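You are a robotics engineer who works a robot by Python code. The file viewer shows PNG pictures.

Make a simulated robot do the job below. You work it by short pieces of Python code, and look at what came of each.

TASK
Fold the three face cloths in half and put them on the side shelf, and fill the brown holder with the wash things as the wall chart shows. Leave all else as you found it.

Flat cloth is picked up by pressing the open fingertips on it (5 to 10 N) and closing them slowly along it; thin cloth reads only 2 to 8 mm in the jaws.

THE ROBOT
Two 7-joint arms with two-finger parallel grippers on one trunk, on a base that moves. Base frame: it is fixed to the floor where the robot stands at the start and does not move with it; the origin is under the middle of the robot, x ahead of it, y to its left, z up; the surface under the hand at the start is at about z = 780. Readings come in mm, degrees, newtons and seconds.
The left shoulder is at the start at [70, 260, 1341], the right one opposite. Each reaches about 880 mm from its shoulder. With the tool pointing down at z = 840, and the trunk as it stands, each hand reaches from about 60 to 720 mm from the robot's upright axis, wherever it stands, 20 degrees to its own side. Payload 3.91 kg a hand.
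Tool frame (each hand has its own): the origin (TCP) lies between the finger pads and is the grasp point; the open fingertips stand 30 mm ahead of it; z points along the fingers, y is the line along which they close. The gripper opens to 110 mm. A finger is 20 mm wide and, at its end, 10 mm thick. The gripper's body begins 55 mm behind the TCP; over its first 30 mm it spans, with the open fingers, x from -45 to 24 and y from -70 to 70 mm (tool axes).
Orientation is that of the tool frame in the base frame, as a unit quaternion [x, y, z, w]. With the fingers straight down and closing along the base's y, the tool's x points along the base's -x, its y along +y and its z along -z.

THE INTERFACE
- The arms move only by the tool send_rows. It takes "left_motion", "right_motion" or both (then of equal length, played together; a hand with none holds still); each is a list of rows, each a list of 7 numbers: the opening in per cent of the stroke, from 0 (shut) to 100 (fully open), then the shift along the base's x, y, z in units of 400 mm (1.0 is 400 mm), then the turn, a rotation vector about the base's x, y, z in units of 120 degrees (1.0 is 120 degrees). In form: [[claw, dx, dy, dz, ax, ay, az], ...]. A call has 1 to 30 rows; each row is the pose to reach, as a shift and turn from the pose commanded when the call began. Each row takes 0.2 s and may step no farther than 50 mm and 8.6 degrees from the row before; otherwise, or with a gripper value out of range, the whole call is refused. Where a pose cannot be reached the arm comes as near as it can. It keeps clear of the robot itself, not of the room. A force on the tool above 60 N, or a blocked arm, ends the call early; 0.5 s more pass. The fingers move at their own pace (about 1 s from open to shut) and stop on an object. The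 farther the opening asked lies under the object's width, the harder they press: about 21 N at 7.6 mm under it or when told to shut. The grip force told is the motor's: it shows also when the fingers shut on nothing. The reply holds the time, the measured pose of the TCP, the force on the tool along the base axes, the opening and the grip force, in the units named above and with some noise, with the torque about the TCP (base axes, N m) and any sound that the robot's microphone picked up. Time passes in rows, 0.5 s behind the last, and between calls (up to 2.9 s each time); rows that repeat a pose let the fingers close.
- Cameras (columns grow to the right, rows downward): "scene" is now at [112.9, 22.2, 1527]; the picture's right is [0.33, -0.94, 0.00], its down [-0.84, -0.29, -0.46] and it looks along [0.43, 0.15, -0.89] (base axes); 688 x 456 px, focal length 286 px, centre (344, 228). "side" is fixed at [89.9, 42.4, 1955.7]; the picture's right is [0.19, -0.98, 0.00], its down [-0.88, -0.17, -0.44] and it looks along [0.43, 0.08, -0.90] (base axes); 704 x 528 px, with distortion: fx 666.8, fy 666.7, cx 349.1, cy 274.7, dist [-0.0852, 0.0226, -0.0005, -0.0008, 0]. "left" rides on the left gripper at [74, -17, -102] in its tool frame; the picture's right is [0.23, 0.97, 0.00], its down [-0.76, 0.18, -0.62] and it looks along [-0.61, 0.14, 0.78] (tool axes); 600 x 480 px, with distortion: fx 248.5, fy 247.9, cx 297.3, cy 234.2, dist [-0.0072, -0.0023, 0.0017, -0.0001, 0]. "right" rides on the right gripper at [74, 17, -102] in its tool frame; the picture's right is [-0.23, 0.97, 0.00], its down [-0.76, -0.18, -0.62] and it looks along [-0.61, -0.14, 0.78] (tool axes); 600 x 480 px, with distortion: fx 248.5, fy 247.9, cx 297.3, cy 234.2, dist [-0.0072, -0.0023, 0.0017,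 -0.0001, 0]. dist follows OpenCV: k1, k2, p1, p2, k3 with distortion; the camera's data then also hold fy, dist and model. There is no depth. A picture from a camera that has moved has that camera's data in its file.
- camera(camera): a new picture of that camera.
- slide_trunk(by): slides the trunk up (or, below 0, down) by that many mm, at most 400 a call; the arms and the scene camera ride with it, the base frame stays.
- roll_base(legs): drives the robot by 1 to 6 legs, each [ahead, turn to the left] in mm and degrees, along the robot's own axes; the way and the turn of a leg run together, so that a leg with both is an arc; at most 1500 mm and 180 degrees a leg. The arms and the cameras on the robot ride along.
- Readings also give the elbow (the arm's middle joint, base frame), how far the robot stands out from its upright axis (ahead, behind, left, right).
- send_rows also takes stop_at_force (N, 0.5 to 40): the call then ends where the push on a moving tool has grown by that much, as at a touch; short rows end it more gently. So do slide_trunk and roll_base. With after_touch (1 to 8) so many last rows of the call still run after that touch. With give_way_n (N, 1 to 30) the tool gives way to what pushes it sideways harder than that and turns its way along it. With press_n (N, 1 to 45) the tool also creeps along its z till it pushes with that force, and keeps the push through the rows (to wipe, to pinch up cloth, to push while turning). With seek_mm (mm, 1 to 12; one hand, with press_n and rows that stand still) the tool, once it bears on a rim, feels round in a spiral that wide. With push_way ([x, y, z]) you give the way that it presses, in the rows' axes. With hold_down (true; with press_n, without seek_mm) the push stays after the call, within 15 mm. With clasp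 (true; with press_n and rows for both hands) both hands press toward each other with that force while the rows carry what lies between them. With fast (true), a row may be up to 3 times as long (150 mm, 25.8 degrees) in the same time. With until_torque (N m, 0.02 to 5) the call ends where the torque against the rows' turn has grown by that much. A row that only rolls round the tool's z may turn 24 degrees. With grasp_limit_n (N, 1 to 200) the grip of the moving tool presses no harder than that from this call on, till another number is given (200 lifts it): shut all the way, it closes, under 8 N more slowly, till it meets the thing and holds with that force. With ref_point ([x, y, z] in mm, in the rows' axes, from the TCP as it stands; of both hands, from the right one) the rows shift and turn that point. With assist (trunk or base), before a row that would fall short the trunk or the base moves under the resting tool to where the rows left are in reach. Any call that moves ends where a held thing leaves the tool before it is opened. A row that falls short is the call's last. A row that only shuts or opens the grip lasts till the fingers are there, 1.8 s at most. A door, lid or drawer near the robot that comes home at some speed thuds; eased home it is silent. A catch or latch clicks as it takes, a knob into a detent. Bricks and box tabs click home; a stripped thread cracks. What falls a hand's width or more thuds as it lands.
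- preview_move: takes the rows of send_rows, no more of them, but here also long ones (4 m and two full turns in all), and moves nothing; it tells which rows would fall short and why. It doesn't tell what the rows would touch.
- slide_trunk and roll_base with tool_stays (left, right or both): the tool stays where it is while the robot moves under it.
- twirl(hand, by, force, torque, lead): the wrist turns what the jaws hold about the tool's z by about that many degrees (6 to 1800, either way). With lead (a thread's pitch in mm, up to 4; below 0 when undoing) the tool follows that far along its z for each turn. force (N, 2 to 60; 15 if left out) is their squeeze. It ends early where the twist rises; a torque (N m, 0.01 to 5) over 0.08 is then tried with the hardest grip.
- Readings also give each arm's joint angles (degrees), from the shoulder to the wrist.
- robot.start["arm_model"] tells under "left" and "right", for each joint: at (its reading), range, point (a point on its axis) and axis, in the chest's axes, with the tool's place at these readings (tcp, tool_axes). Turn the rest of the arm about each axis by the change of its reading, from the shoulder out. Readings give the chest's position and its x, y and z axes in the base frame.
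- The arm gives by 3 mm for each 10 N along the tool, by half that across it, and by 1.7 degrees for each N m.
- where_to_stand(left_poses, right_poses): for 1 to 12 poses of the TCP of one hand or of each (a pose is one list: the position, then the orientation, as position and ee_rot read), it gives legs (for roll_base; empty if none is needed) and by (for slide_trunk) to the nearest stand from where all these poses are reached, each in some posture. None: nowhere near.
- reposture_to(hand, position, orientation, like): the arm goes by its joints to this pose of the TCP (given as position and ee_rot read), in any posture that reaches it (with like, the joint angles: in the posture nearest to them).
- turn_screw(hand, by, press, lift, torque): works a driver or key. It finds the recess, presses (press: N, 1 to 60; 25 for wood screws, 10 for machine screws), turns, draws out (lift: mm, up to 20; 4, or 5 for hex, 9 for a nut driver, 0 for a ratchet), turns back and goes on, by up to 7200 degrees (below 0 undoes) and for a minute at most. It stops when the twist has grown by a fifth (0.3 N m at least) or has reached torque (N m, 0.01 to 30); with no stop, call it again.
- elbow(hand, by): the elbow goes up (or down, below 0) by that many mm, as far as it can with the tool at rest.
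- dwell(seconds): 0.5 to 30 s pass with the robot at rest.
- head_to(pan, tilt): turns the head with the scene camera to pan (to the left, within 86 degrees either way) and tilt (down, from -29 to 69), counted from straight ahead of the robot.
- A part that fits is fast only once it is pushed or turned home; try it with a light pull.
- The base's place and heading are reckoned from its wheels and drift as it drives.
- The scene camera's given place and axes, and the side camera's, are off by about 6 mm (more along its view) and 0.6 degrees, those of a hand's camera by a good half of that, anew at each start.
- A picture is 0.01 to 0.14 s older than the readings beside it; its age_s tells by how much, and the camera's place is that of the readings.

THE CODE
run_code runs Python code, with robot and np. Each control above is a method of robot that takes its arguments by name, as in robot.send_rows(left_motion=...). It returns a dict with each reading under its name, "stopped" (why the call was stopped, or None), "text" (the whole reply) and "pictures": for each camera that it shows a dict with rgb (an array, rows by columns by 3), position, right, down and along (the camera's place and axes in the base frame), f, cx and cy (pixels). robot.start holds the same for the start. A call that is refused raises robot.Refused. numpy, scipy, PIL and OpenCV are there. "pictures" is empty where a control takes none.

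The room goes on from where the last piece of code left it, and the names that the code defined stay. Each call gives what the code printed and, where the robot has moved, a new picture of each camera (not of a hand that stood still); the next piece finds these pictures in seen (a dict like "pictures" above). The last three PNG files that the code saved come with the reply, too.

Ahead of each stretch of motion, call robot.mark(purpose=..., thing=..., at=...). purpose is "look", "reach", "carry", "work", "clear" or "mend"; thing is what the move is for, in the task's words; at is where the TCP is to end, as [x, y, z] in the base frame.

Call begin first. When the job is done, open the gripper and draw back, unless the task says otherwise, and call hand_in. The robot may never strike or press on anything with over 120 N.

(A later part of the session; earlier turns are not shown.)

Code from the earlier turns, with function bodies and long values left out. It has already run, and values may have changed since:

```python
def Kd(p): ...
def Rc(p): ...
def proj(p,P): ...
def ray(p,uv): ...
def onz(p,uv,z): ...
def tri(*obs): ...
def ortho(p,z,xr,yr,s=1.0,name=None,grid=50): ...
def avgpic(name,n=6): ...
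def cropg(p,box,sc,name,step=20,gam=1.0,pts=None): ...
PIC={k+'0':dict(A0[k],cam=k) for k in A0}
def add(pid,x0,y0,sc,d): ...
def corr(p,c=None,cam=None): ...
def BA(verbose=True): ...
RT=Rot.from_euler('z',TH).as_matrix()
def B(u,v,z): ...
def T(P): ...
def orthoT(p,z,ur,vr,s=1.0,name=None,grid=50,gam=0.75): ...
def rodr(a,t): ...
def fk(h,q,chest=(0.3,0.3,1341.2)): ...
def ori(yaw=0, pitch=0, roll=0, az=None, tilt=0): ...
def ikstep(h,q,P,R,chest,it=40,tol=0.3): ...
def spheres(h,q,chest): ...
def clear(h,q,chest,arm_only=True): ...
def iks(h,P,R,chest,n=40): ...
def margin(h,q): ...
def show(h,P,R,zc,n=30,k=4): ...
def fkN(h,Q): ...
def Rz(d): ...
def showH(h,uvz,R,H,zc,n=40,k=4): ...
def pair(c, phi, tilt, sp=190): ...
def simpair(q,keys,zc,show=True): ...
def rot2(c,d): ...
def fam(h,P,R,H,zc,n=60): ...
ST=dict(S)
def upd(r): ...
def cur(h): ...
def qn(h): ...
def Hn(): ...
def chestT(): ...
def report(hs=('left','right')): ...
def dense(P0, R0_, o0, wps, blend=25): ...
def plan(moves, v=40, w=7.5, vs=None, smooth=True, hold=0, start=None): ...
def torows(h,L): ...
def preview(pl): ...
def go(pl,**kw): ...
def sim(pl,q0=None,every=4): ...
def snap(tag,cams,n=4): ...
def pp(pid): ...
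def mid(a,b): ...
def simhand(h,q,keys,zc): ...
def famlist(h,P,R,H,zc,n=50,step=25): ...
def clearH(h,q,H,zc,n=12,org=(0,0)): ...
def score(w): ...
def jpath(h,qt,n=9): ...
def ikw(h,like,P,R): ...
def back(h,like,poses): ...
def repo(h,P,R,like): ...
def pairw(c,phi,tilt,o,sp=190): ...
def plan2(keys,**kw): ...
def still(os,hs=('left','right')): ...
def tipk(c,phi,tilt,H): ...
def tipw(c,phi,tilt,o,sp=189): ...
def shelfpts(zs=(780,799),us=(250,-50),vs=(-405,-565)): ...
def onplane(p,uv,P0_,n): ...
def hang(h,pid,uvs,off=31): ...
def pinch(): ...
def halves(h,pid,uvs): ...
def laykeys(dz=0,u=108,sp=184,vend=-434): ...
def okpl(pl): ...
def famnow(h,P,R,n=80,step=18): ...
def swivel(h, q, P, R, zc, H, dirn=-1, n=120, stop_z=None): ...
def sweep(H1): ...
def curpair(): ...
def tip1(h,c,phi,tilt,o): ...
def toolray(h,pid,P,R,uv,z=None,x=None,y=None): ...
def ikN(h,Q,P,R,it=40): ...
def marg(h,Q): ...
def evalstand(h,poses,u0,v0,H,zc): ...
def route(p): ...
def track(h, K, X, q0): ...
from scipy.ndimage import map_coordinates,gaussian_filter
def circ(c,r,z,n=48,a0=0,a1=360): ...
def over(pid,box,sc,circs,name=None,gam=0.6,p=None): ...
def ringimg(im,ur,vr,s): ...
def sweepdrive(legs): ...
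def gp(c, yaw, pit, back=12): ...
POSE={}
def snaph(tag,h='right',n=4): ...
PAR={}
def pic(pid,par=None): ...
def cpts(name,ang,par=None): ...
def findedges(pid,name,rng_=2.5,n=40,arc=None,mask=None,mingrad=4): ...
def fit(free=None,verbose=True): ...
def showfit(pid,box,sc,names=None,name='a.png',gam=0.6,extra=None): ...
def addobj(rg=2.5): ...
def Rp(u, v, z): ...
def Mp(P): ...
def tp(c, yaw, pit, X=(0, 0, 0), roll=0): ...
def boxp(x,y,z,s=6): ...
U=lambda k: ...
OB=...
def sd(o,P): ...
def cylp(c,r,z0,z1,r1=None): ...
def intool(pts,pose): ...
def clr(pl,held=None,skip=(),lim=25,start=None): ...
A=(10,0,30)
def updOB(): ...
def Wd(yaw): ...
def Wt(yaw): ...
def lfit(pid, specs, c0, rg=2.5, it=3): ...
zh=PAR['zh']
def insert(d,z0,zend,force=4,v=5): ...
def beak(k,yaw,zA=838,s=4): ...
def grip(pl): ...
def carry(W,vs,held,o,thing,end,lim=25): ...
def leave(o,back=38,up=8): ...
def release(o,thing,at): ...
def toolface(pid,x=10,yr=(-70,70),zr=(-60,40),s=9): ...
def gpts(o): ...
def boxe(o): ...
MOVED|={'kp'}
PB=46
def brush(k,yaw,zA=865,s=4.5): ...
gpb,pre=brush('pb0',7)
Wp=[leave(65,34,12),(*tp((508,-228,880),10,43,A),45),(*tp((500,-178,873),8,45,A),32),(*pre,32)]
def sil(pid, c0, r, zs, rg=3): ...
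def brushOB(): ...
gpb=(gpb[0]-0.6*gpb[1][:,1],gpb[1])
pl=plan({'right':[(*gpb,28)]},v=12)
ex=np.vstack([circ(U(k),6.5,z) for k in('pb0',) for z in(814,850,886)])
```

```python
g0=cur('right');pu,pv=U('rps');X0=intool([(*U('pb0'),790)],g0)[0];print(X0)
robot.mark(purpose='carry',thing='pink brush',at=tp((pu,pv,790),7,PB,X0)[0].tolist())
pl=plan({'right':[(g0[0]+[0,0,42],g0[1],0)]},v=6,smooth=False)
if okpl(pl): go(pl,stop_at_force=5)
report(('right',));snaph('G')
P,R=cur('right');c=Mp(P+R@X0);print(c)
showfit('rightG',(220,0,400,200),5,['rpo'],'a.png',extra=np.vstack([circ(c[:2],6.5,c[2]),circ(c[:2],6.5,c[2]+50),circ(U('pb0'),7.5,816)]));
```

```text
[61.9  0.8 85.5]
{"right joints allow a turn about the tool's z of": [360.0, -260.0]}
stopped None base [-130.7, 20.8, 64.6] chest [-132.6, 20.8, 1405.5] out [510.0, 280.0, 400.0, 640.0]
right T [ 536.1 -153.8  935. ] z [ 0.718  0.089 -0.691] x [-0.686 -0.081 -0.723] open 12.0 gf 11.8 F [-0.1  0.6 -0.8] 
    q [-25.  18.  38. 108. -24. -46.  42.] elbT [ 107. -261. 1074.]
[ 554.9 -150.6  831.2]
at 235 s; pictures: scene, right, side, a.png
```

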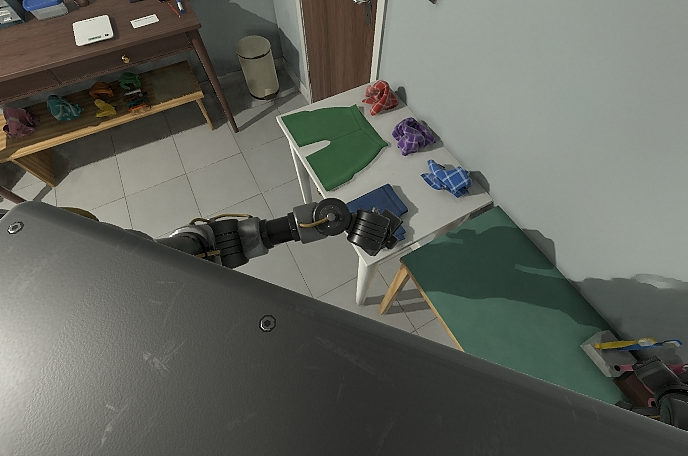

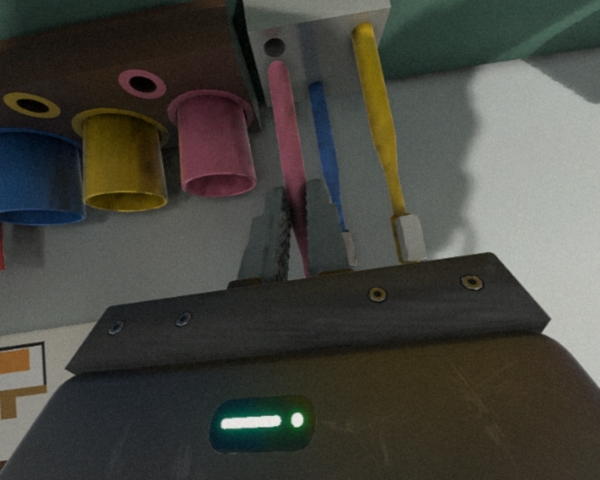

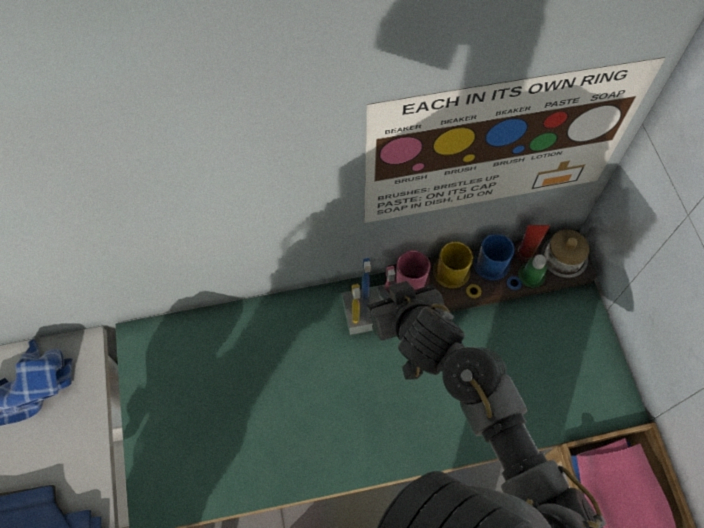

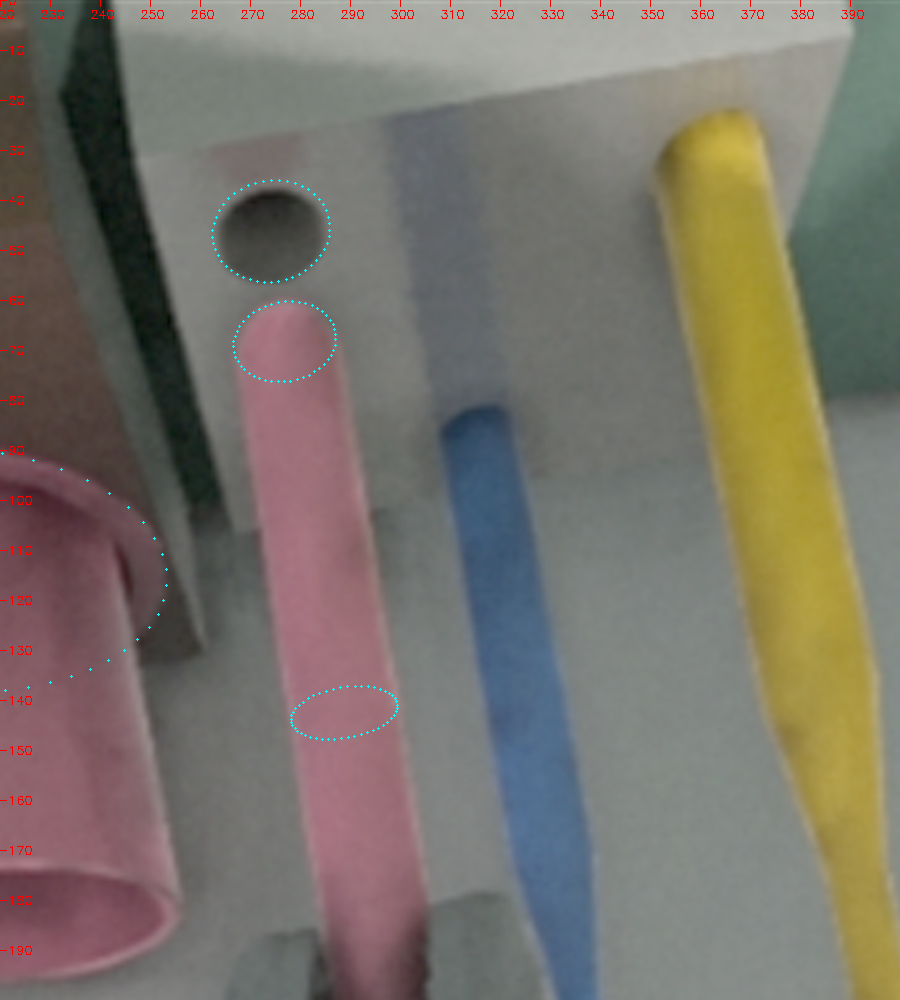

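```python
ch=lfit('rightG',[(816.3,6.9,(0,360))],U('pb0'),rg=2)
def brX(pid,ch,g0):
    X=intool([(*ch,790)],g0)[0];P,R=POSE[pid];c=Mp(P+R@X)
    o=sil(pid,c,6.6,c[2]+np.array([8,15,25,40]),2);X[1]+=np.mean([x[1] for x in o[:2]]);print('X',X);return X
Xr=brX('rightG',ch,g0)
held=intool(np.vstack([cylp(ch,6.7,790,900),cylp(ch,9,900,963)]),g0);OB.pop('pb');OB.pop('pbh')
W=[tp((556,-195,833),7,PB,Xr),tp((pu-2,pv+5,831),7,PB,Xr),tp((pu-0.7,pv,824),7,PB,Xr)]
pl=carry(W,[28,24,10],held,13,'pink brush',None)
if okpl(pl): go(pl)
report(('right',));snaph('H')
def overring(pid,k,X):
    P,R=cur('right');c=Mp(P+R@X);print('end',c,'ring',np.round(U(k),1))
    cr=lfit(pid,[(zh,PAR['r_s'],(60,300)),(zh,PAR['R_s'],(45,315))],U(k),rg=2)
    sil(pid,c,6.6,c[2]+np.array([10,18,28,45]),2)
    showfit(pid,(240,15,320,115),10,[k+'i',k+'o'],'a.png',extra=np.vstack([circ(c[:2],6.5,c[2]),circ(cr,6.5,c[2]+0.01)[::4]]));return c,cr
c,cr=overring('rightH','rps',Xr)
```

```text
rightG centre [ 554.9 -150.2] n 30 med 0.13
rightG n [-0.  1.] [(839.1937102001978, 0.4, 6.79), (846.1937102001978, 0.26, 6.84), (856.1937102001978, 0.27, 6.81), (871.1937102001978, 0.09, 6.83)]
X [61.6  0.9 85.8]
rows 6 clear {'hold': (8.0, 'held', 6), 'kp': (17.1, 'held', 4), 'blk': (17.3, 'held', 1)}
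sim right 6 rows; end [-30.  24.  46.  99. -32. -34.  47.] min wall,tab,body,err,marg [170. 184. 164.   0.  35.] elbT [ 228. -378. 1104.]
{"right joints allow a turn about the tool's z of": [360.0, -270.0]}
stopped None base [-130.7, 20.8, 64.6] chest [-132.4, 20.8, 1405.5] out [510.0, 280.0, 400.0, 710.0]
right T [ 545.9 -245.8  928.3] z [ 0.712  0.084 -0.697] x [-0.691 -0.089 -0.717] open 12.0 gf 11.9 F [-0.2  0.7 -0.6] 
    q [-30.  24.  46.  99. -32. -34.  47.] elbT [ 114. -306. 1104.]
end [ 564.8 -243.3  824.3] ring [ 566.  -243.3]
rightH centre [ 565.3 -243.2] n 60 med 0.24
rightH n [0. 1.] [(834.3248782172947, 0.01, 6.71), (842.3248782172947, 0.01, 6.77), (852.3248782172947, 0.14, 6.81), (869.3248782172947, 0.16, 6.82)]
at 237 s; pictures: scene, right, side, a.png
```

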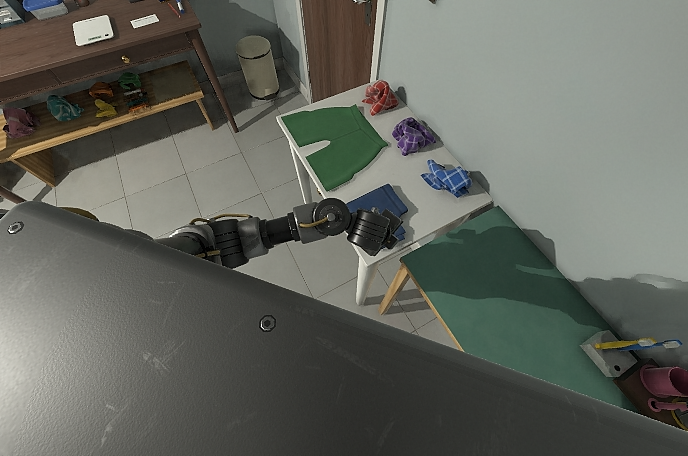

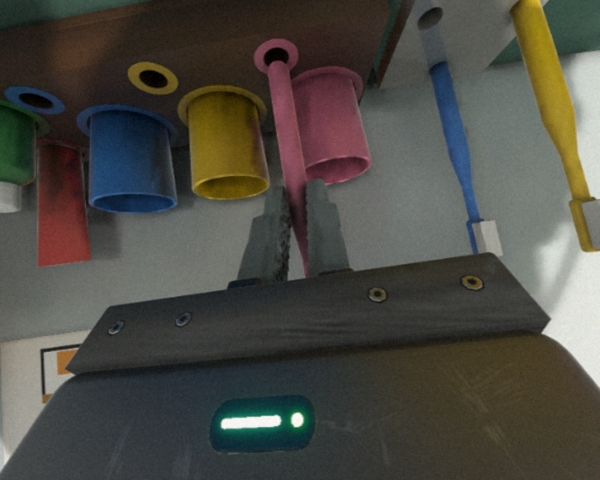

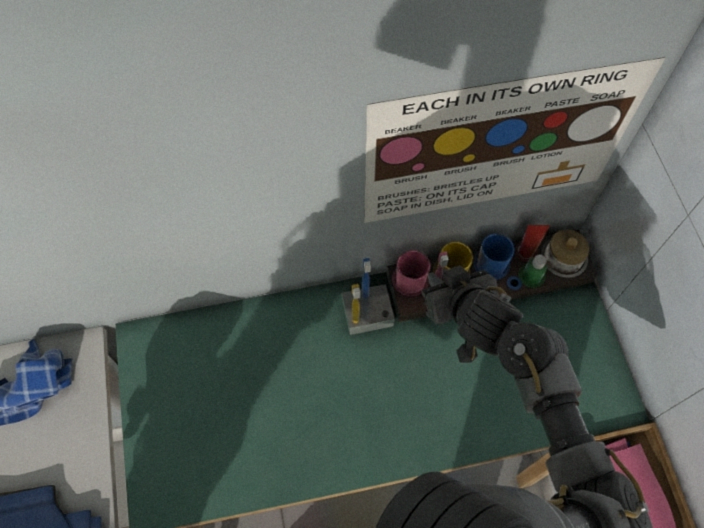

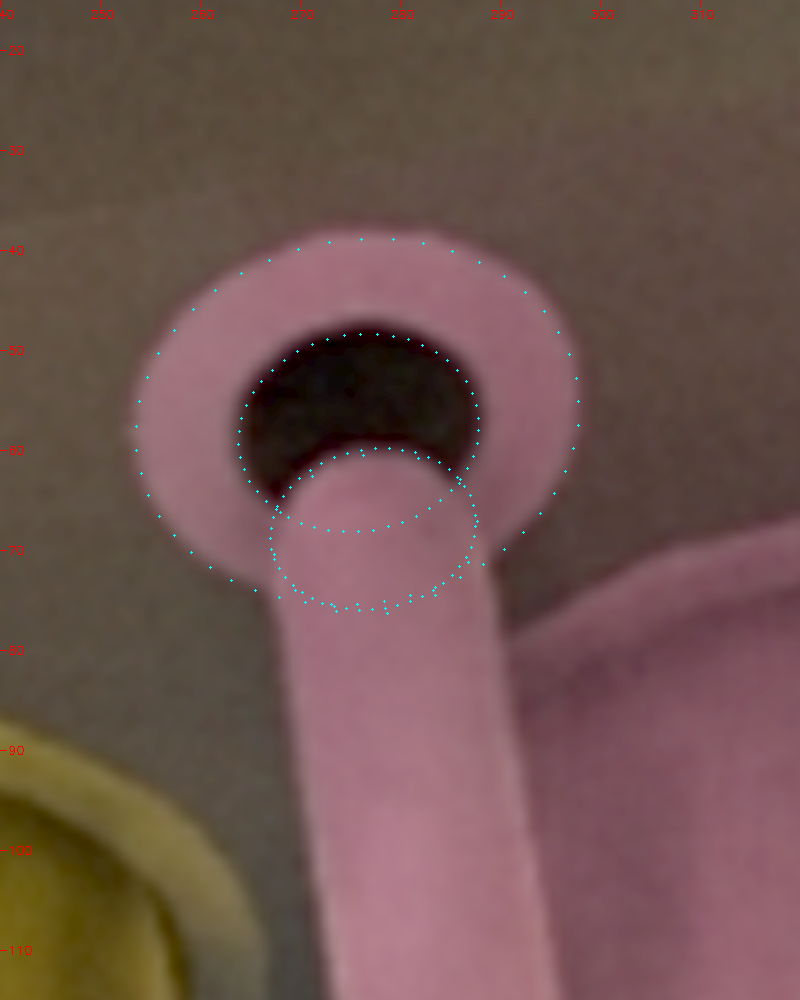

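```python
insert(cr-c[:2],c[2],784,force=3)
snaph('I')
```

```text
{"right joints allow a turn about the tool's z of": [360.0, -270.0], 'stopped in row 9 (right hand)': "the force on the tool changed by as much as was asked; the commanded pose now lies on the row's line, as far along as the tool got"}
STOPPED stopped in row 9 (right hand): the force on the tool changed by as much as was asked; the commanded pose now lies on the row's line, as far along as the tool got
stopped stopped in row 9 (right hand): the force on the tool changed by as much as was asked; the commanded pose now lies on the row's line, as far along as the tool got base [-130.7, 20.8, 64.6] chest [-132.4, 20.8, 1405.4] out [510.0, 280.0, 400.0, 710.0]
right T [ 546.6 -245.6  893.8] z [ 0.714  0.084 -0.695] x [-0.689 -0.089 -0.719] open 12.0 gf 11.4 F [-0.1  0.8  0. ] 
    q [-28.  22.  43.  93. -27. -30.  41.] elbT [ 115. -294. 1094.]
bottom z 789.8
at 239 s; pictures: scene, right, side
```

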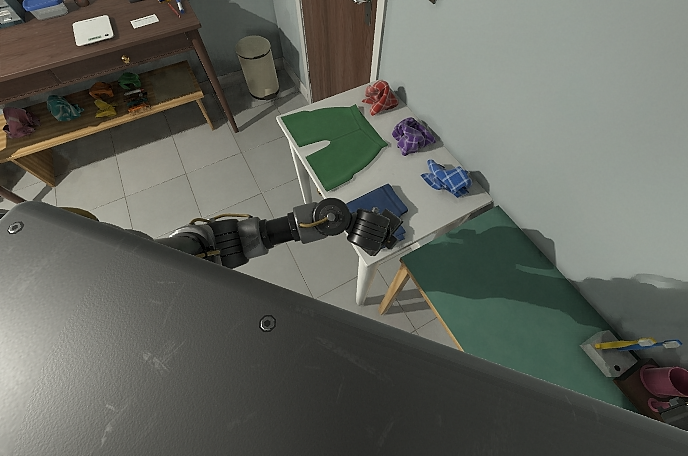

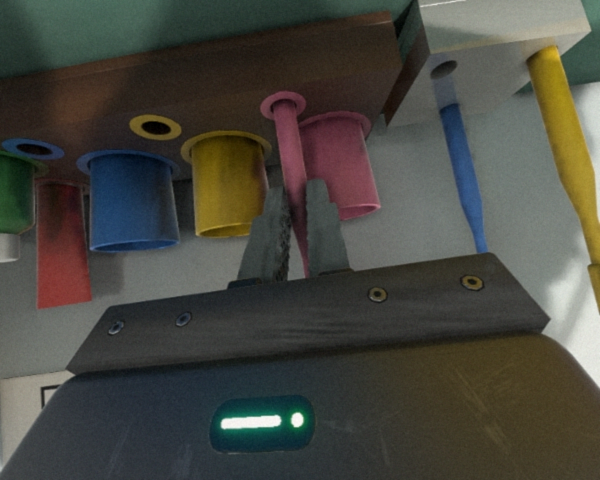

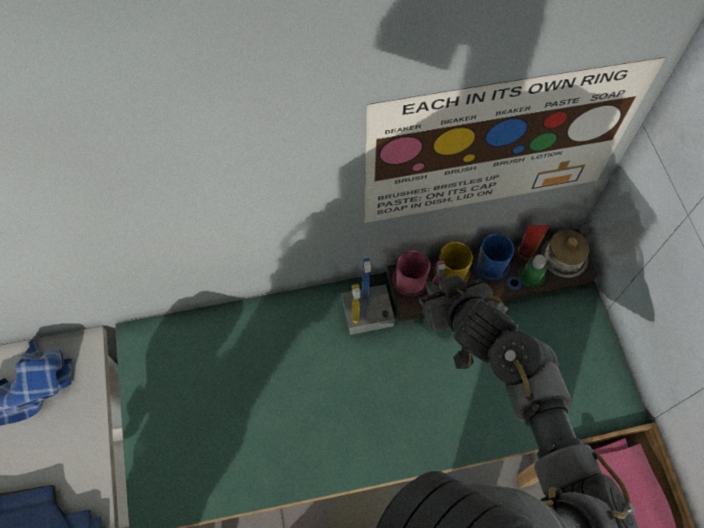

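```python
def placedB(k,c):
    MOVED.add(k);OB[k]=('c',tuple(c),7.5,816,963);OB[k+'h']=('b',(c[0]-17,c[0]+7),(c[1]-11,c[1]+11),(930,964))
placedB('pb',cr)
for pid in('rightF','rightG','rightH','rightI'): sil(pid,U('yb0'),6.6,(830,845,860,875),2);
for pid in('rightF','rightG','rightH','rightI'): sil(pid,U('bb0'),6.6,(830,845,860,875),2);
```

```text
rightF n [-0.4  0.9] [(830.0, -0.04, 6.37), (845.0, -0.08, 6.35), (860.0, -0.1, 6.49), (875.0, -0.1, 6.43)]
rightG n [-0.4  0.9] [(830.0, -0.25, 6.86), (845.0, -0.32, 6.77), (860.0, -0.24, 6.72), (875.0, -0.07, 6.46)]
rightH n [-0.8  0.7] [(830.0, -0.1, 6.51), (845.0, -0.4, 6.84), (860.0, -0.11, 6.41), (875.0, -0.25, 6.28)]
rightI n [-0.8  0.7] [(830.0, -0.14, 6.82), (845.0, 0.1, 6.38), (860.0, -0.04, 6.3), (875.0, -0.08, 6.28)]
rightF n [-0.1  1. ] [(830.0, -0.19, 6.15), (845.0, -0.24, 5.98), (860.0, 0.46, 5.4), (875.0, -0.57, 6.44)]
rightG n [-0.1  1. ] [(830.0, -0.12, 5.95), (845.0, -0.21, 6.01), (860.0, -0.19, 6.07), (875.0, -0.14, 6.17)]
rightH n [-0.6  0.8] [(830.0, 0.26, 6.14), (845.0, -0.02, 6.11), (860.0, 0.06, 6.11), (875.0, 0.12, 6.14)]
rightI n [-0.6  0.8] [(830.0, 0.24, 6.12), (845.0, 0.13, 6.09), (860.0, 0.23, 6.13), (875.0, 0.17, 6.16)]
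at 239 s; pictures: none, as the robot has not moved
```

```python
PAR['yb0_v']-=0.15;PAR['bb0_u']-=0.5;PAR['bb0_v']-=0.2;brushOB()
gyb,pre=brush('yb0',5);gyb=(gyb[0]-0.6*gyb[1][:,1],gyb[1]);pre=(pre[0]-0.6*gyb[1][:,1],pre[1])
Wp=[leave(27,38,4),(*tp((503,-205,872),6,PB,A),30),(*tp((500,-115,872),5,PB,A),30),(*pre,30),(*gyb,30)]
vs=[16,26,36,18,11]
pl=plan({'right':Wp},vs=vs,start={'right':(*cur('right'),27)});clr(pl,lim=30);sim(pl)
if okpl(pl) and release(27,'pink brush',Wp[0][0]):
    pl=plan({'right':Wp},vs=vs)
    robot.mark(purpose='reach',thing='yellow brush',at=gyb[0].tolist())
    if grip(pl):
        print(T(cur('right')[0]-gyb[0]));snaph('J')
        g0=cur('right');yu,yv=U('rys');X0=intool([(*U('yb0'),790)],g0)[0];print(X0)
        F=T(ST['right_wrist_force'])
        if 10.5<ST['right_opening']<14 and np.abs(F).max()<2.5:
            robot.mark(purpose='carry',thing='yellow brush',at=tp((yu,yv,790),5,PB,X0)[0].tolist())
            pl=plan({'right':[(g0[0]+[0,0,40],g0[1],0)]},v=6,smooth=False)
            if okpl(pl): go(pl,stop_at_force=5)
            report(('right',));snaph('K')
            P,R=cur('right');c=Mp(P+R@X0);print(c)
            showfit('rightK',(220,0,400,200),5,['rpo'],'a.png',extra=np.vstack([circ(c[:2],6.5,c[2]),circ(c[:2],6.5,c[2]+50),circ(U('yb0'),7,816)]));
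```

```text
rows 13 clear {'pb': (5.6, 'fing', 1), 'yb': (7.7, 'fing', 12), 'pbh': (10.9, 'body', 1), 'ybh': (13.9, 'body', 13), 'kp': (15.2, 'fing', 1), 'ky': (17.9, 'fing', 1), 'bb': (26.2, 'fing', 13)}
sim right 13 rows; end [-17.   9.  31. 103.  -7. -47.  23.] min wall,tab,body,err,marg [177. 149. 112.   0.  29.] elbT [ 214. -260. 1043.]
open 27.0
{"right joints allow a turn about the tool's z of": [110.0, -260.0]}
stopped None base [-130.7, 20.8, 64.6] chest [-132.6, 20.9, 1405.5] out [510.0, 280.0, 400.0, 590.0]
right T [536.1 -95.8 893.9] z [ 0.718  0.067 -0.693] x [-0.69  -0.061 -0.721] open 12.0 gf 12.8 F [-0.4  0.7 -0.2] 
    q [-17.   9.  31. 103.  -8. -47.  24.] elbT [ 100. -190. 1044.]
[0.2 0.2 0.9]
[61.8  0.1 85.7]
{"right joints allow a turn about the tool's z of": [110.0, -260.0]}
stopped None base [-130.7, 20.8, 64.6] chest [-132.6, 20.8, 1405.5] out [510.0, 280.0, 400.0, 590.0]
right T [535.8 -96.2 933.3] z [ 0.718  0.067 -0.693] x [-0.69  -0.061 -0.721] open 11.9 gf 12.2 F [-0.1  0.7 -0.9] 
    q [-18.  10.  33. 110. -13. -54.  28.] elbT [ 104. -198. 1046.]
[554.2 -94.4 829.4]
at 246 s; pictures: scene, right, side, a.png
```

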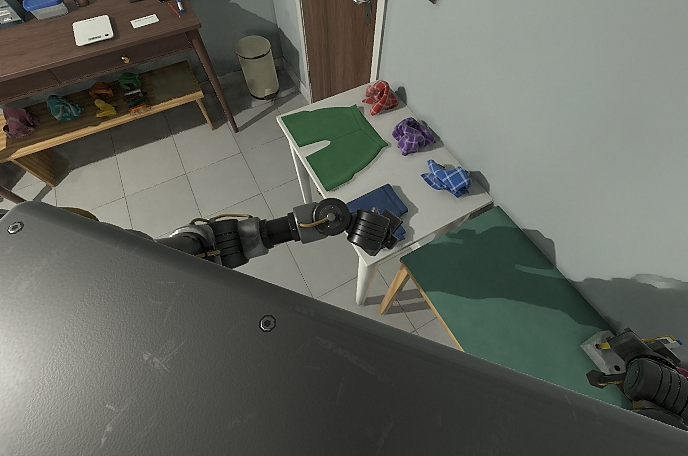

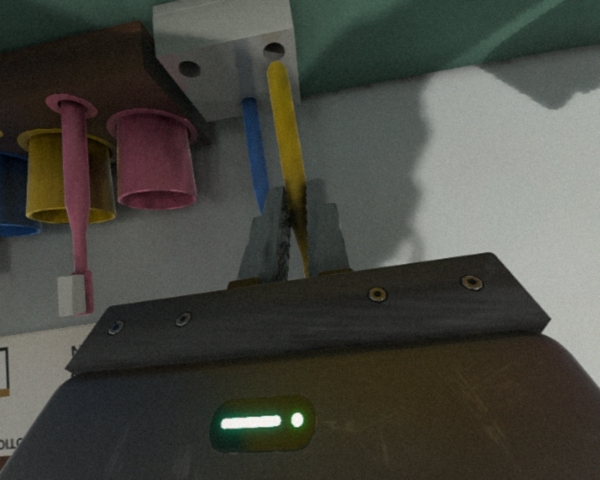

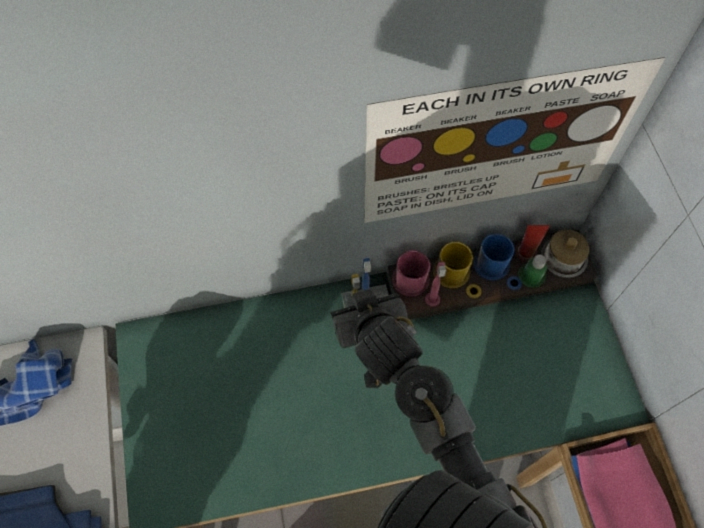

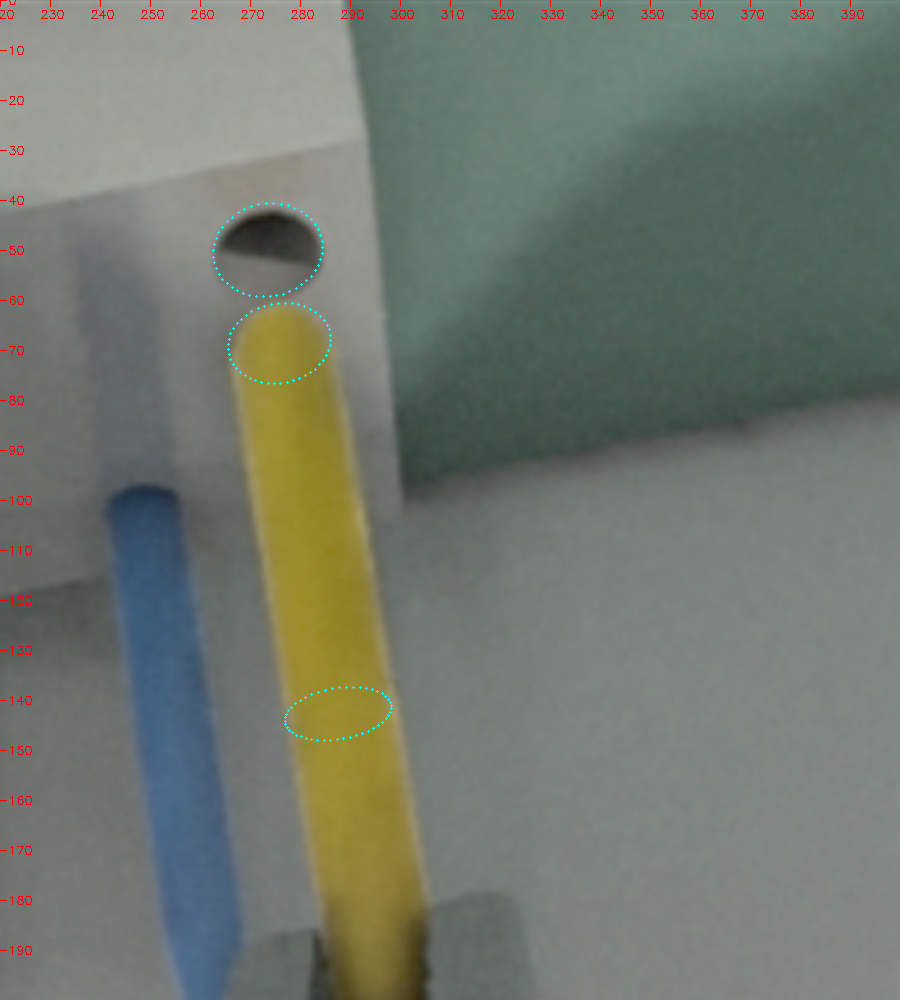

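```python
ch=np.array(U('yb0'))+[0.4,0.1]
Xr=brX('rightK',ch,g0)
held=intool(np.vstack([cylp(ch,6.7,790,900),cylp(ch,9,900,963)]),g0);OB.pop('yb');OB.pop('ybh')
W=[tp((528,-150,835),5,PB,Xr),tp((515,-250,836),4,PB,Xr),tp((535,-312,835),3,PB,Xr),tp((yu-4,yv+1,831),3,PB,Xr),tp((yu-0.4,yv,824),3,PB,Xr)]
pl=carry(W,[28,38,32,22,10],held,13,'yellow brush',None,lim=35)
if okpl(pl): go(pl)
report(('right',));snaph('L')
c,cr=overring('rightL','rys',Xr)
```

```text
rightK n [0. 1.] [(837.4, -0.3, 6.26), (844.4, 0.22, 6.83), (854.4, 0.22, 6.81), (869.4, 0.33, 6.72)]
X [61.5  0.1 86. ]
rows 10 clear {'hold': (8.0, 'held', 10), 'blk': (15.8, 'held', 1), 'pbh': (18.0, 'fing', 7), 'ky': (20.8, 'held', 10), 'bbh': (25.9, 'fing', 1), 'pb': (28.5, 'fing', 5), 'bb': (29.7, 'fing', 1), 'kb': (34.1, 'held', 10)}
sim right 10 rows; end [-33.  25.  54.  91. -36. -28.  46.] min wall,tab,body,err,marg [150. 184. 133.   0.  31.] elbT [ 227. -394. 1116.]
{"right joints allow a turn about the tool's z of": [360.0, -280.0]}
stopped None base [-130.7, 20.8, 64.6] chest [-132.6, 20.7, 1405.5] out [510.0, 280.0, 400.0, 770.0]
right T [ 545.6 -325.   928.2] z [ 0.716  0.037 -0.697] x [-0.697 -0.035 -0.717] open 11.9 gf 12.3 F [-0.3  0.8 -1. ] 
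    q [-33.  26.  54.  91. -36. -28.  47.] elbT [ 115. -324. 1118.]
end [ 565.3 -324.   824.2] ring [ 566.  -323.4]
rightL centre [ 565.3 -323.2] n 60 med 0.26
rightL n [0.1 1. ] [(834.177814666297, 0.43, 6.75), (842.177814666297, 0.38, 6.79), (852.177814666297, 0.54, 6.79), (869.177814666297, 0.49, 6.82)]
at 248 s; pictures: scene, right, side, a.png
```

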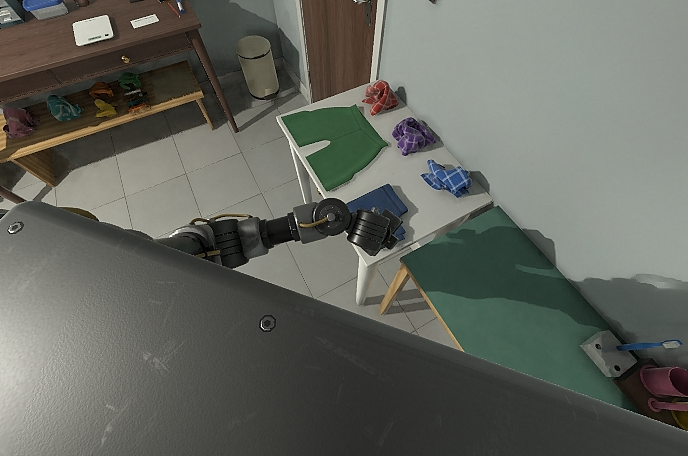

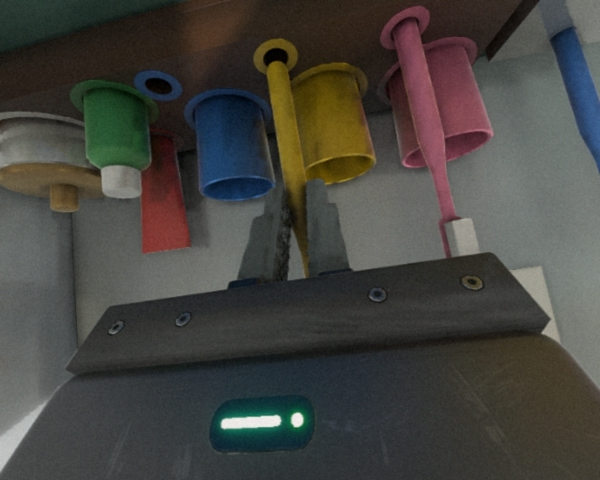

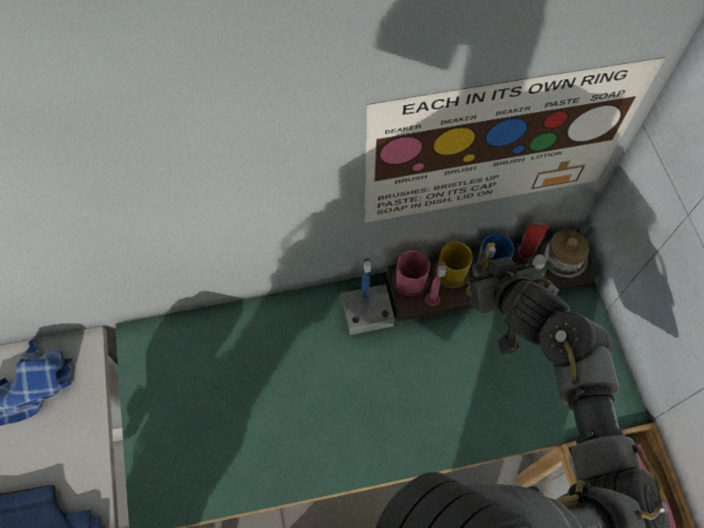

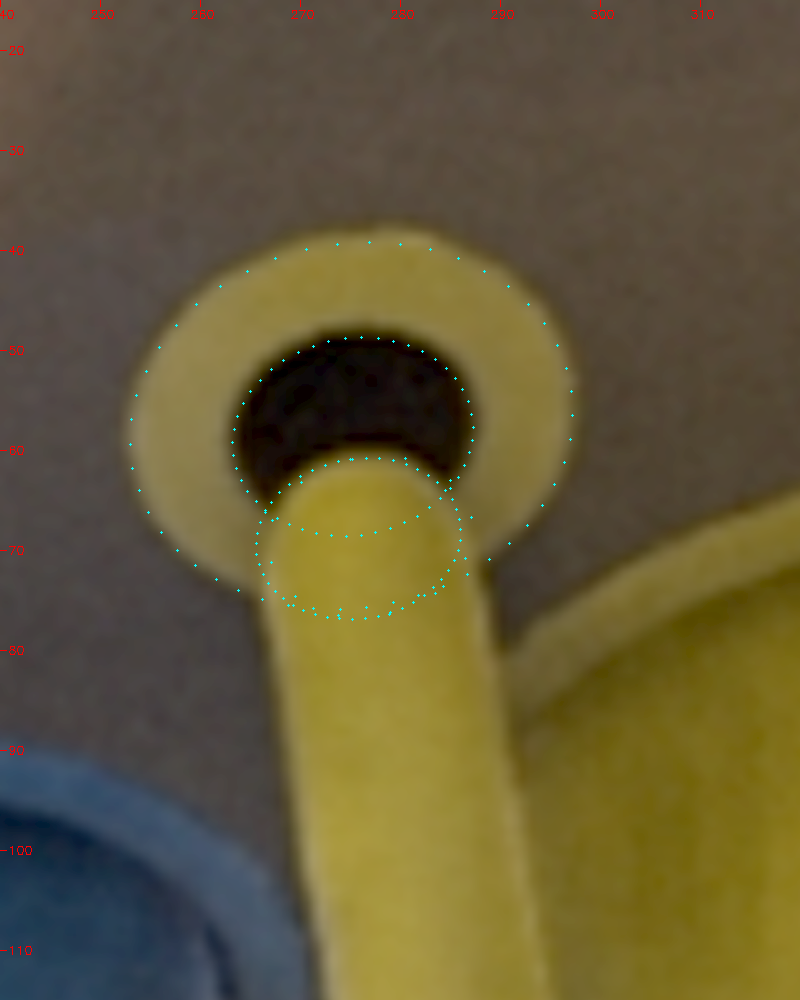

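```python
insert(cr-c[:2]-np.array([-0.3,0.4]),c[2],784,force=3)
snaph('M')
```

```text
{"right joints allow a turn about the tool's z of": [350.0, -280.0], 'stopped in row 9 (right hand)': "the force on the tool changed by as much as was asked; the commanded pose now lies on the row's line, as far along as the tool got"}
STOPPED stopped in row 9 (right hand): the force on the tool changed by as much as was asked; the commanded pose now lies on the row's line, as far along as the tool got
stopped stopped in row 9 (right hand): the force on the tool changed by as much as was asked; the commanded pose now lies on the row's line, as far along as the tool got base [-130.7, 20.8, 64.6] chest [-132.5, 20.8, 1405.4] out [510.0, 280.0, 400.0, 770.0]
right T [ 546.4 -323.8  893.7] z [ 0.716  0.039 -0.697] x [-0.696 -0.034 -0.717] open 11.8 gf 12.0 F [-0.   0.7 -0.1] 
    q [-30.  25.  51.  85. -31. -24.  41.] elbT [ 120. -312. 1108.]
bottom z 789.7
at 250 s; pictures: scene, right, side
```

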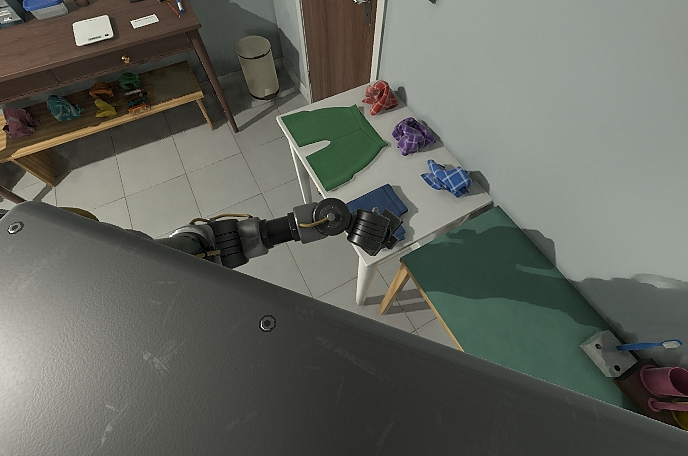

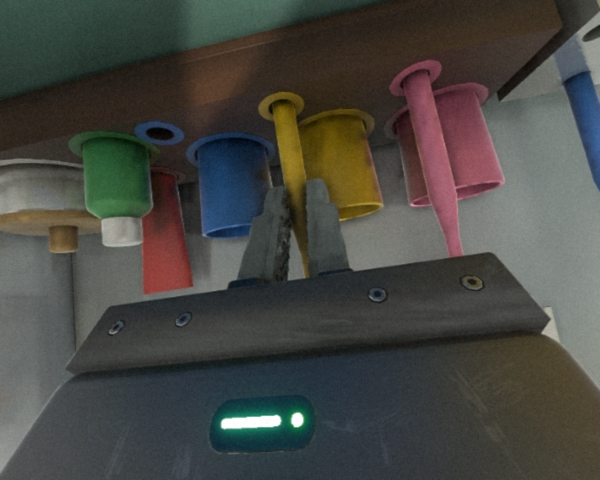

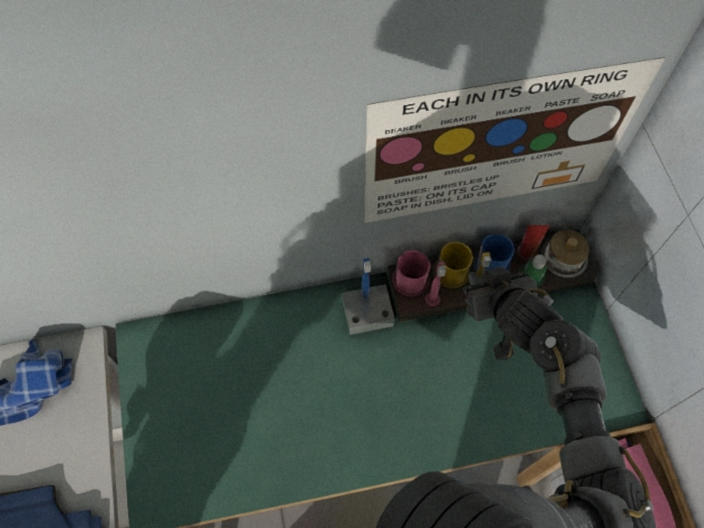

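```python
placedB('yb',cr)
gbb,pre=brush('bb0',2,866);gbb=(gbb[0]-0.6*gbb[1][:,1],gbb[1]);pre=(pre[0]-0.6*gbb[1][:,1],pre[1])
Wp=[leave(27,40,4),(*tp((503,-275,872),3,PB,A),30),(*tp((508,-160,873),2,PB,A),30),(*pre,30),(*gbb,30)]
vs=[16,26,38,28,11]
pl=plan({'right':Wp},vs=vs,start={'right':(*cur('right'),27)});clr(pl,lim=30);sim(pl)
if okpl(pl) and release(27,'yellow brush',Wp[0][0]):
    pl=plan({'right':Wp},vs=vs)
    robot.mark(purpose='reach',thing='blue brush',at=gbb[0].tolist())
    if grip(pl):
        print(T(cur('right')[0]-gbb[0]));snaph('N')
        g0=cur('right');bu,bv=U('rbs');X0=intool([(*U('bb0'),790)],g0)[0];print(X0)
        F=T(ST['right_wrist_force'])
        if 9.5<ST['right_opening']<14 and np.abs(F).max()<2.5:
            robot.mark(purpose='carry',thing='blue brush',at=tp((bu,bv,790),-3,PB,X0)[0].tolist())
            pl=plan({'right':[(g0[0]+[0,0,40],g0[1],0)]},v=6,smooth=False)
            if okpl(pl): go(pl,stop_at_force=5)
            report(('right',));snaph('O')
            P,R=cur('right');c=Mp(P+R@X0);print(c)
            showfit('rightO',(220,0,400,200),5,['rpo'],'a.png',extra=np.vstack([circ(c[:2],6.5,c[2]),circ(c[:2],6.5,c[2]+50),circ(U('bb0'),7,816)]));
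```

```text
rows 15 clear {'yb': (5.7, 'fing', 1), 'bb': (7.7, 'fing', 14), 'ybh': (10.9, 'body', 1), 'ky': (13.5, 'fing', 1), 'bbh': (14.3, 'body', 15), 'kb': (19.5, 'fing', 1), 'pbh': (22.1, 'body', 1)}
sim right 15 rows; end [-12.  13.  35.  97. -10. -47.  25.] min wall,tab,body,err,marg [137. 150. 118.   0.  31.] elbT [ 252. -257. 1043.]
open 26.7
{"right joints allow a turn about the tool's z of": [300.0, -280.0]}
stopped None base [-130.7, 20.8, 64.6] chest [-132.7, 20.8, 1405.5] out [510.0, 280.0, 400.0, 640.0]
right T [ 580.3 -123.7  894.5] z [ 0.722  0.023 -0.691] x [-0.691 -0.026 -0.723] open 12.0 gf 11.1 F [-0.4  0.5 -0.3] 
    q [-12.  13.  35.  96. -10. -47.  24.] elbT [ 139. -186. 1043.]
[ 0.6 -0.3  0.5]
[62.7  1.2 85.7]
{"right joints allow a turn about the tool's z of": [320.0, -280.0]}
stopped None base [-130.7, 20.8, 64.6] chest [-132.6, 20.8, 1405.5] out [510.0, 280.0, 400.0, 640.0]
right T [ 579.7 -124.   935.2] z [ 0.722  0.021 -0.691] x [-0.691 -0.025 -0.722] open 12.0 gf 10.9 F [-0.2  0.6 -0.8] 
    q [-13.  13.  37. 104. -16. -54.  29.] elbT [ 141. -191. 1045.]
[ 598.  -122.5  830.7]
at 258 s; pictures: scene, right, side, a.png
```

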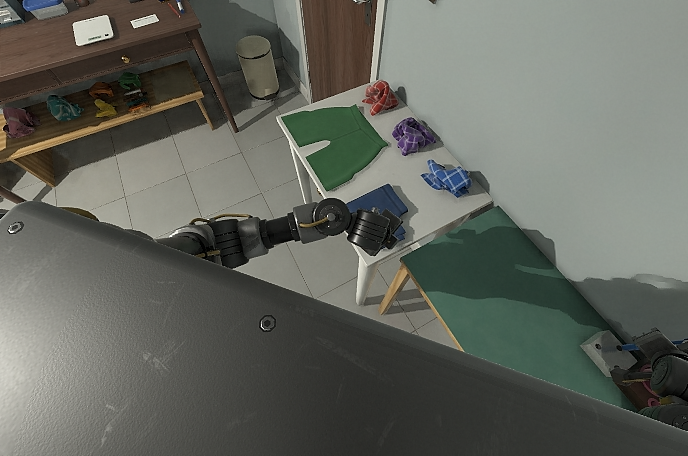

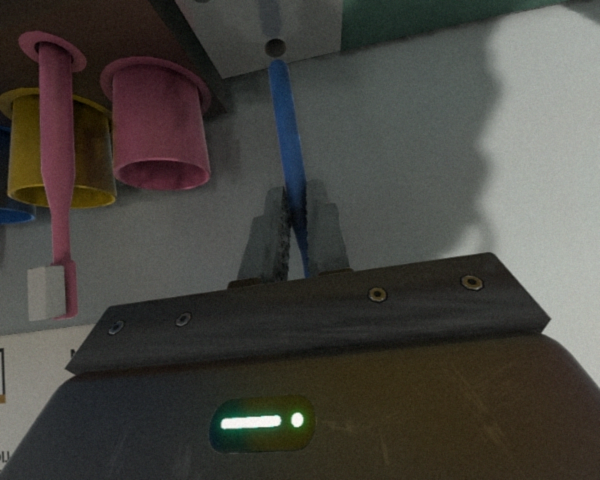

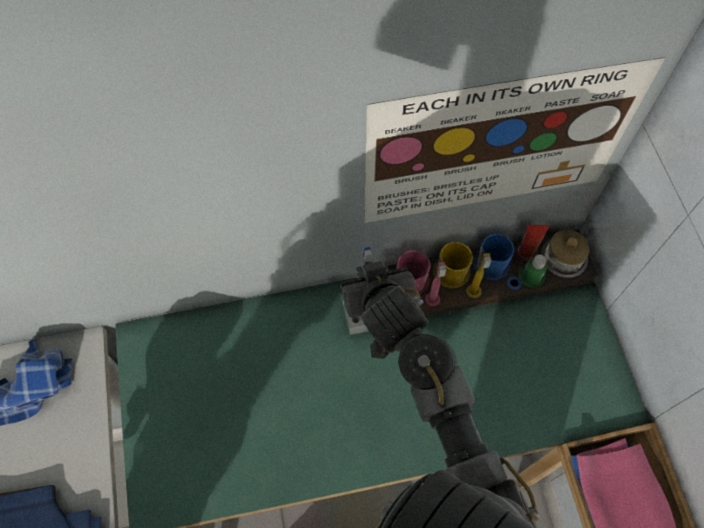

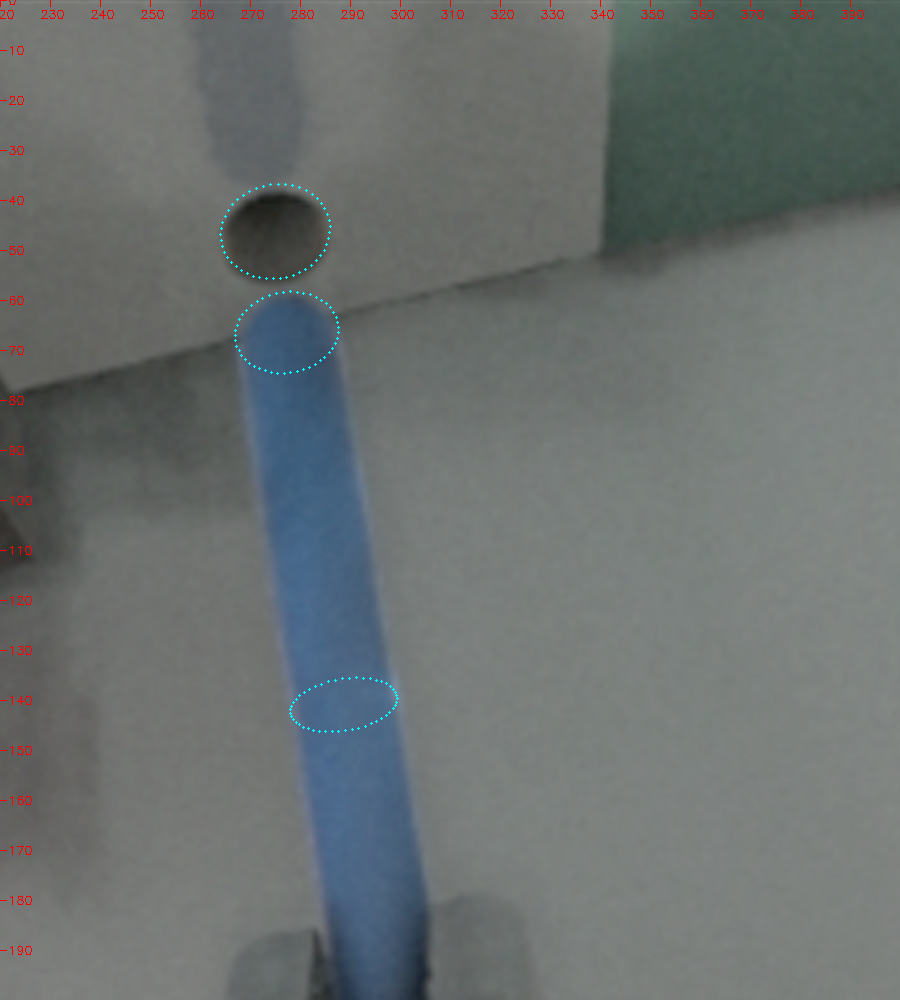

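```python
ch=np.array(U('bb0'))+[0.8,0.0]
Xr=brX('rightO',ch,g0)
held=intool(np.vstack([cylp(ch,6.7,790,900),cylp(ch,9,900,963)]),g0);OB.pop('bb');OB.pop('bbh')
for yw in(-3,-8):
    W=[tp((535,-135,836),1,PB,Xr),tp((510,-220,837),-1,PB,Xr),tp((512,-345,837),yw,PB,Xr),tp((538,-397,835),yw,PB,Xr),tp((bu-4,bv,831),yw,PB,Xr),tp((bu-0.6,bv,824),yw,PB,Xr)]
    pl=carry(W,[28,36,40,30,20,10],held,13,'blue brush',None,lim=35);print(okpl(pl))
    w=tp((bu-0.6,bv,790),yw,PB,Xr);p2=plan({'right':[(*w,22)]},v=6,start={'right':(*W[-1],22)});clr(p2,start=W[-1]);sim({'right':pl['right']+p2['right']})
```

```text
rightO n [0.1 1. ] [(838.6948519358696, -0.57, 6.39), (845.6948519358696, -0.59, 6.34), (855.6948519358696, -0.13, 6.05), (870.6948519358696, -0.13, 6.06)]
X [62.1  0.6 86.2]
rows 13 clear {'hold': (8.0, 'held', 13), 'lot': (14.3, 'held', 13), 'blk': (17.1, 'held', 1), 'kb': (21.2, 'held', 13), 'ybh': (21.6, 'fing', 9), 'lotc': (21.6, 'held', 13), 'pbh': (25.6, 'fing', 5), 'yb': (32.3, 'fing', 9)}
sim right 13 rows; end [-34.  28.  61.  81. -37. -23.  45.] min wall,tab,body,err,marg [ 96. 185. 124.   0.  29.] elbT [ 236. -407. 1129.]
True
rows 7 clear {'lotc': (4.8, 'fing', 7), 'lot': (6.2, 'fing', 7), 'kb': (11.0, 'fing', 7), 'ybh': (16.6, 'body', 7)}
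sim right 20 rows; end [-31.  27.  58.  75. -33. -20.  40.] min wall,tab,body,err,marg [ 96. 150. 124.   0.  29.] elbT [ 243. -397. 1119.]
rows 13 clear {'hold': (8.0, 'held', 13), 'lot': (14.2, 'held', 13), 'blk': (17.1, 'held', 1), 'ybh': (20.4, 'fing', 9), 'kb': (21.2, 'held', 13), 'lotc': (21.6, 'held', 13), 'pbh': (25.7, 'fing', 5), 'yb': (31.3, 'fing', 9)}
sim right 13 rows; end [-32.  26.  61.  84. -34. -28.  46.] min wall,tab,body,err,marg [111. 185. 124.   0.  30.] elbT [ 233. -396. 1118.]
True
rows 7 clear {'lotc': (4.4, 'fing', 7), 'lot': (7.3, 'fing', 7), 'kb': (9.6, 'fing', 7), 'ybh': (13.1, 'body', 7), 'yb': (23.5, 'body', 7)}
sim right 20 rows; end [-30.  25.  58.  78. -30. -25.  42.] min wall,tab,body,err,marg [111. 150. 124.   0.  30.] elbT [ 239. -386. 1110.]
at 258 s; pictures: scene, side
```

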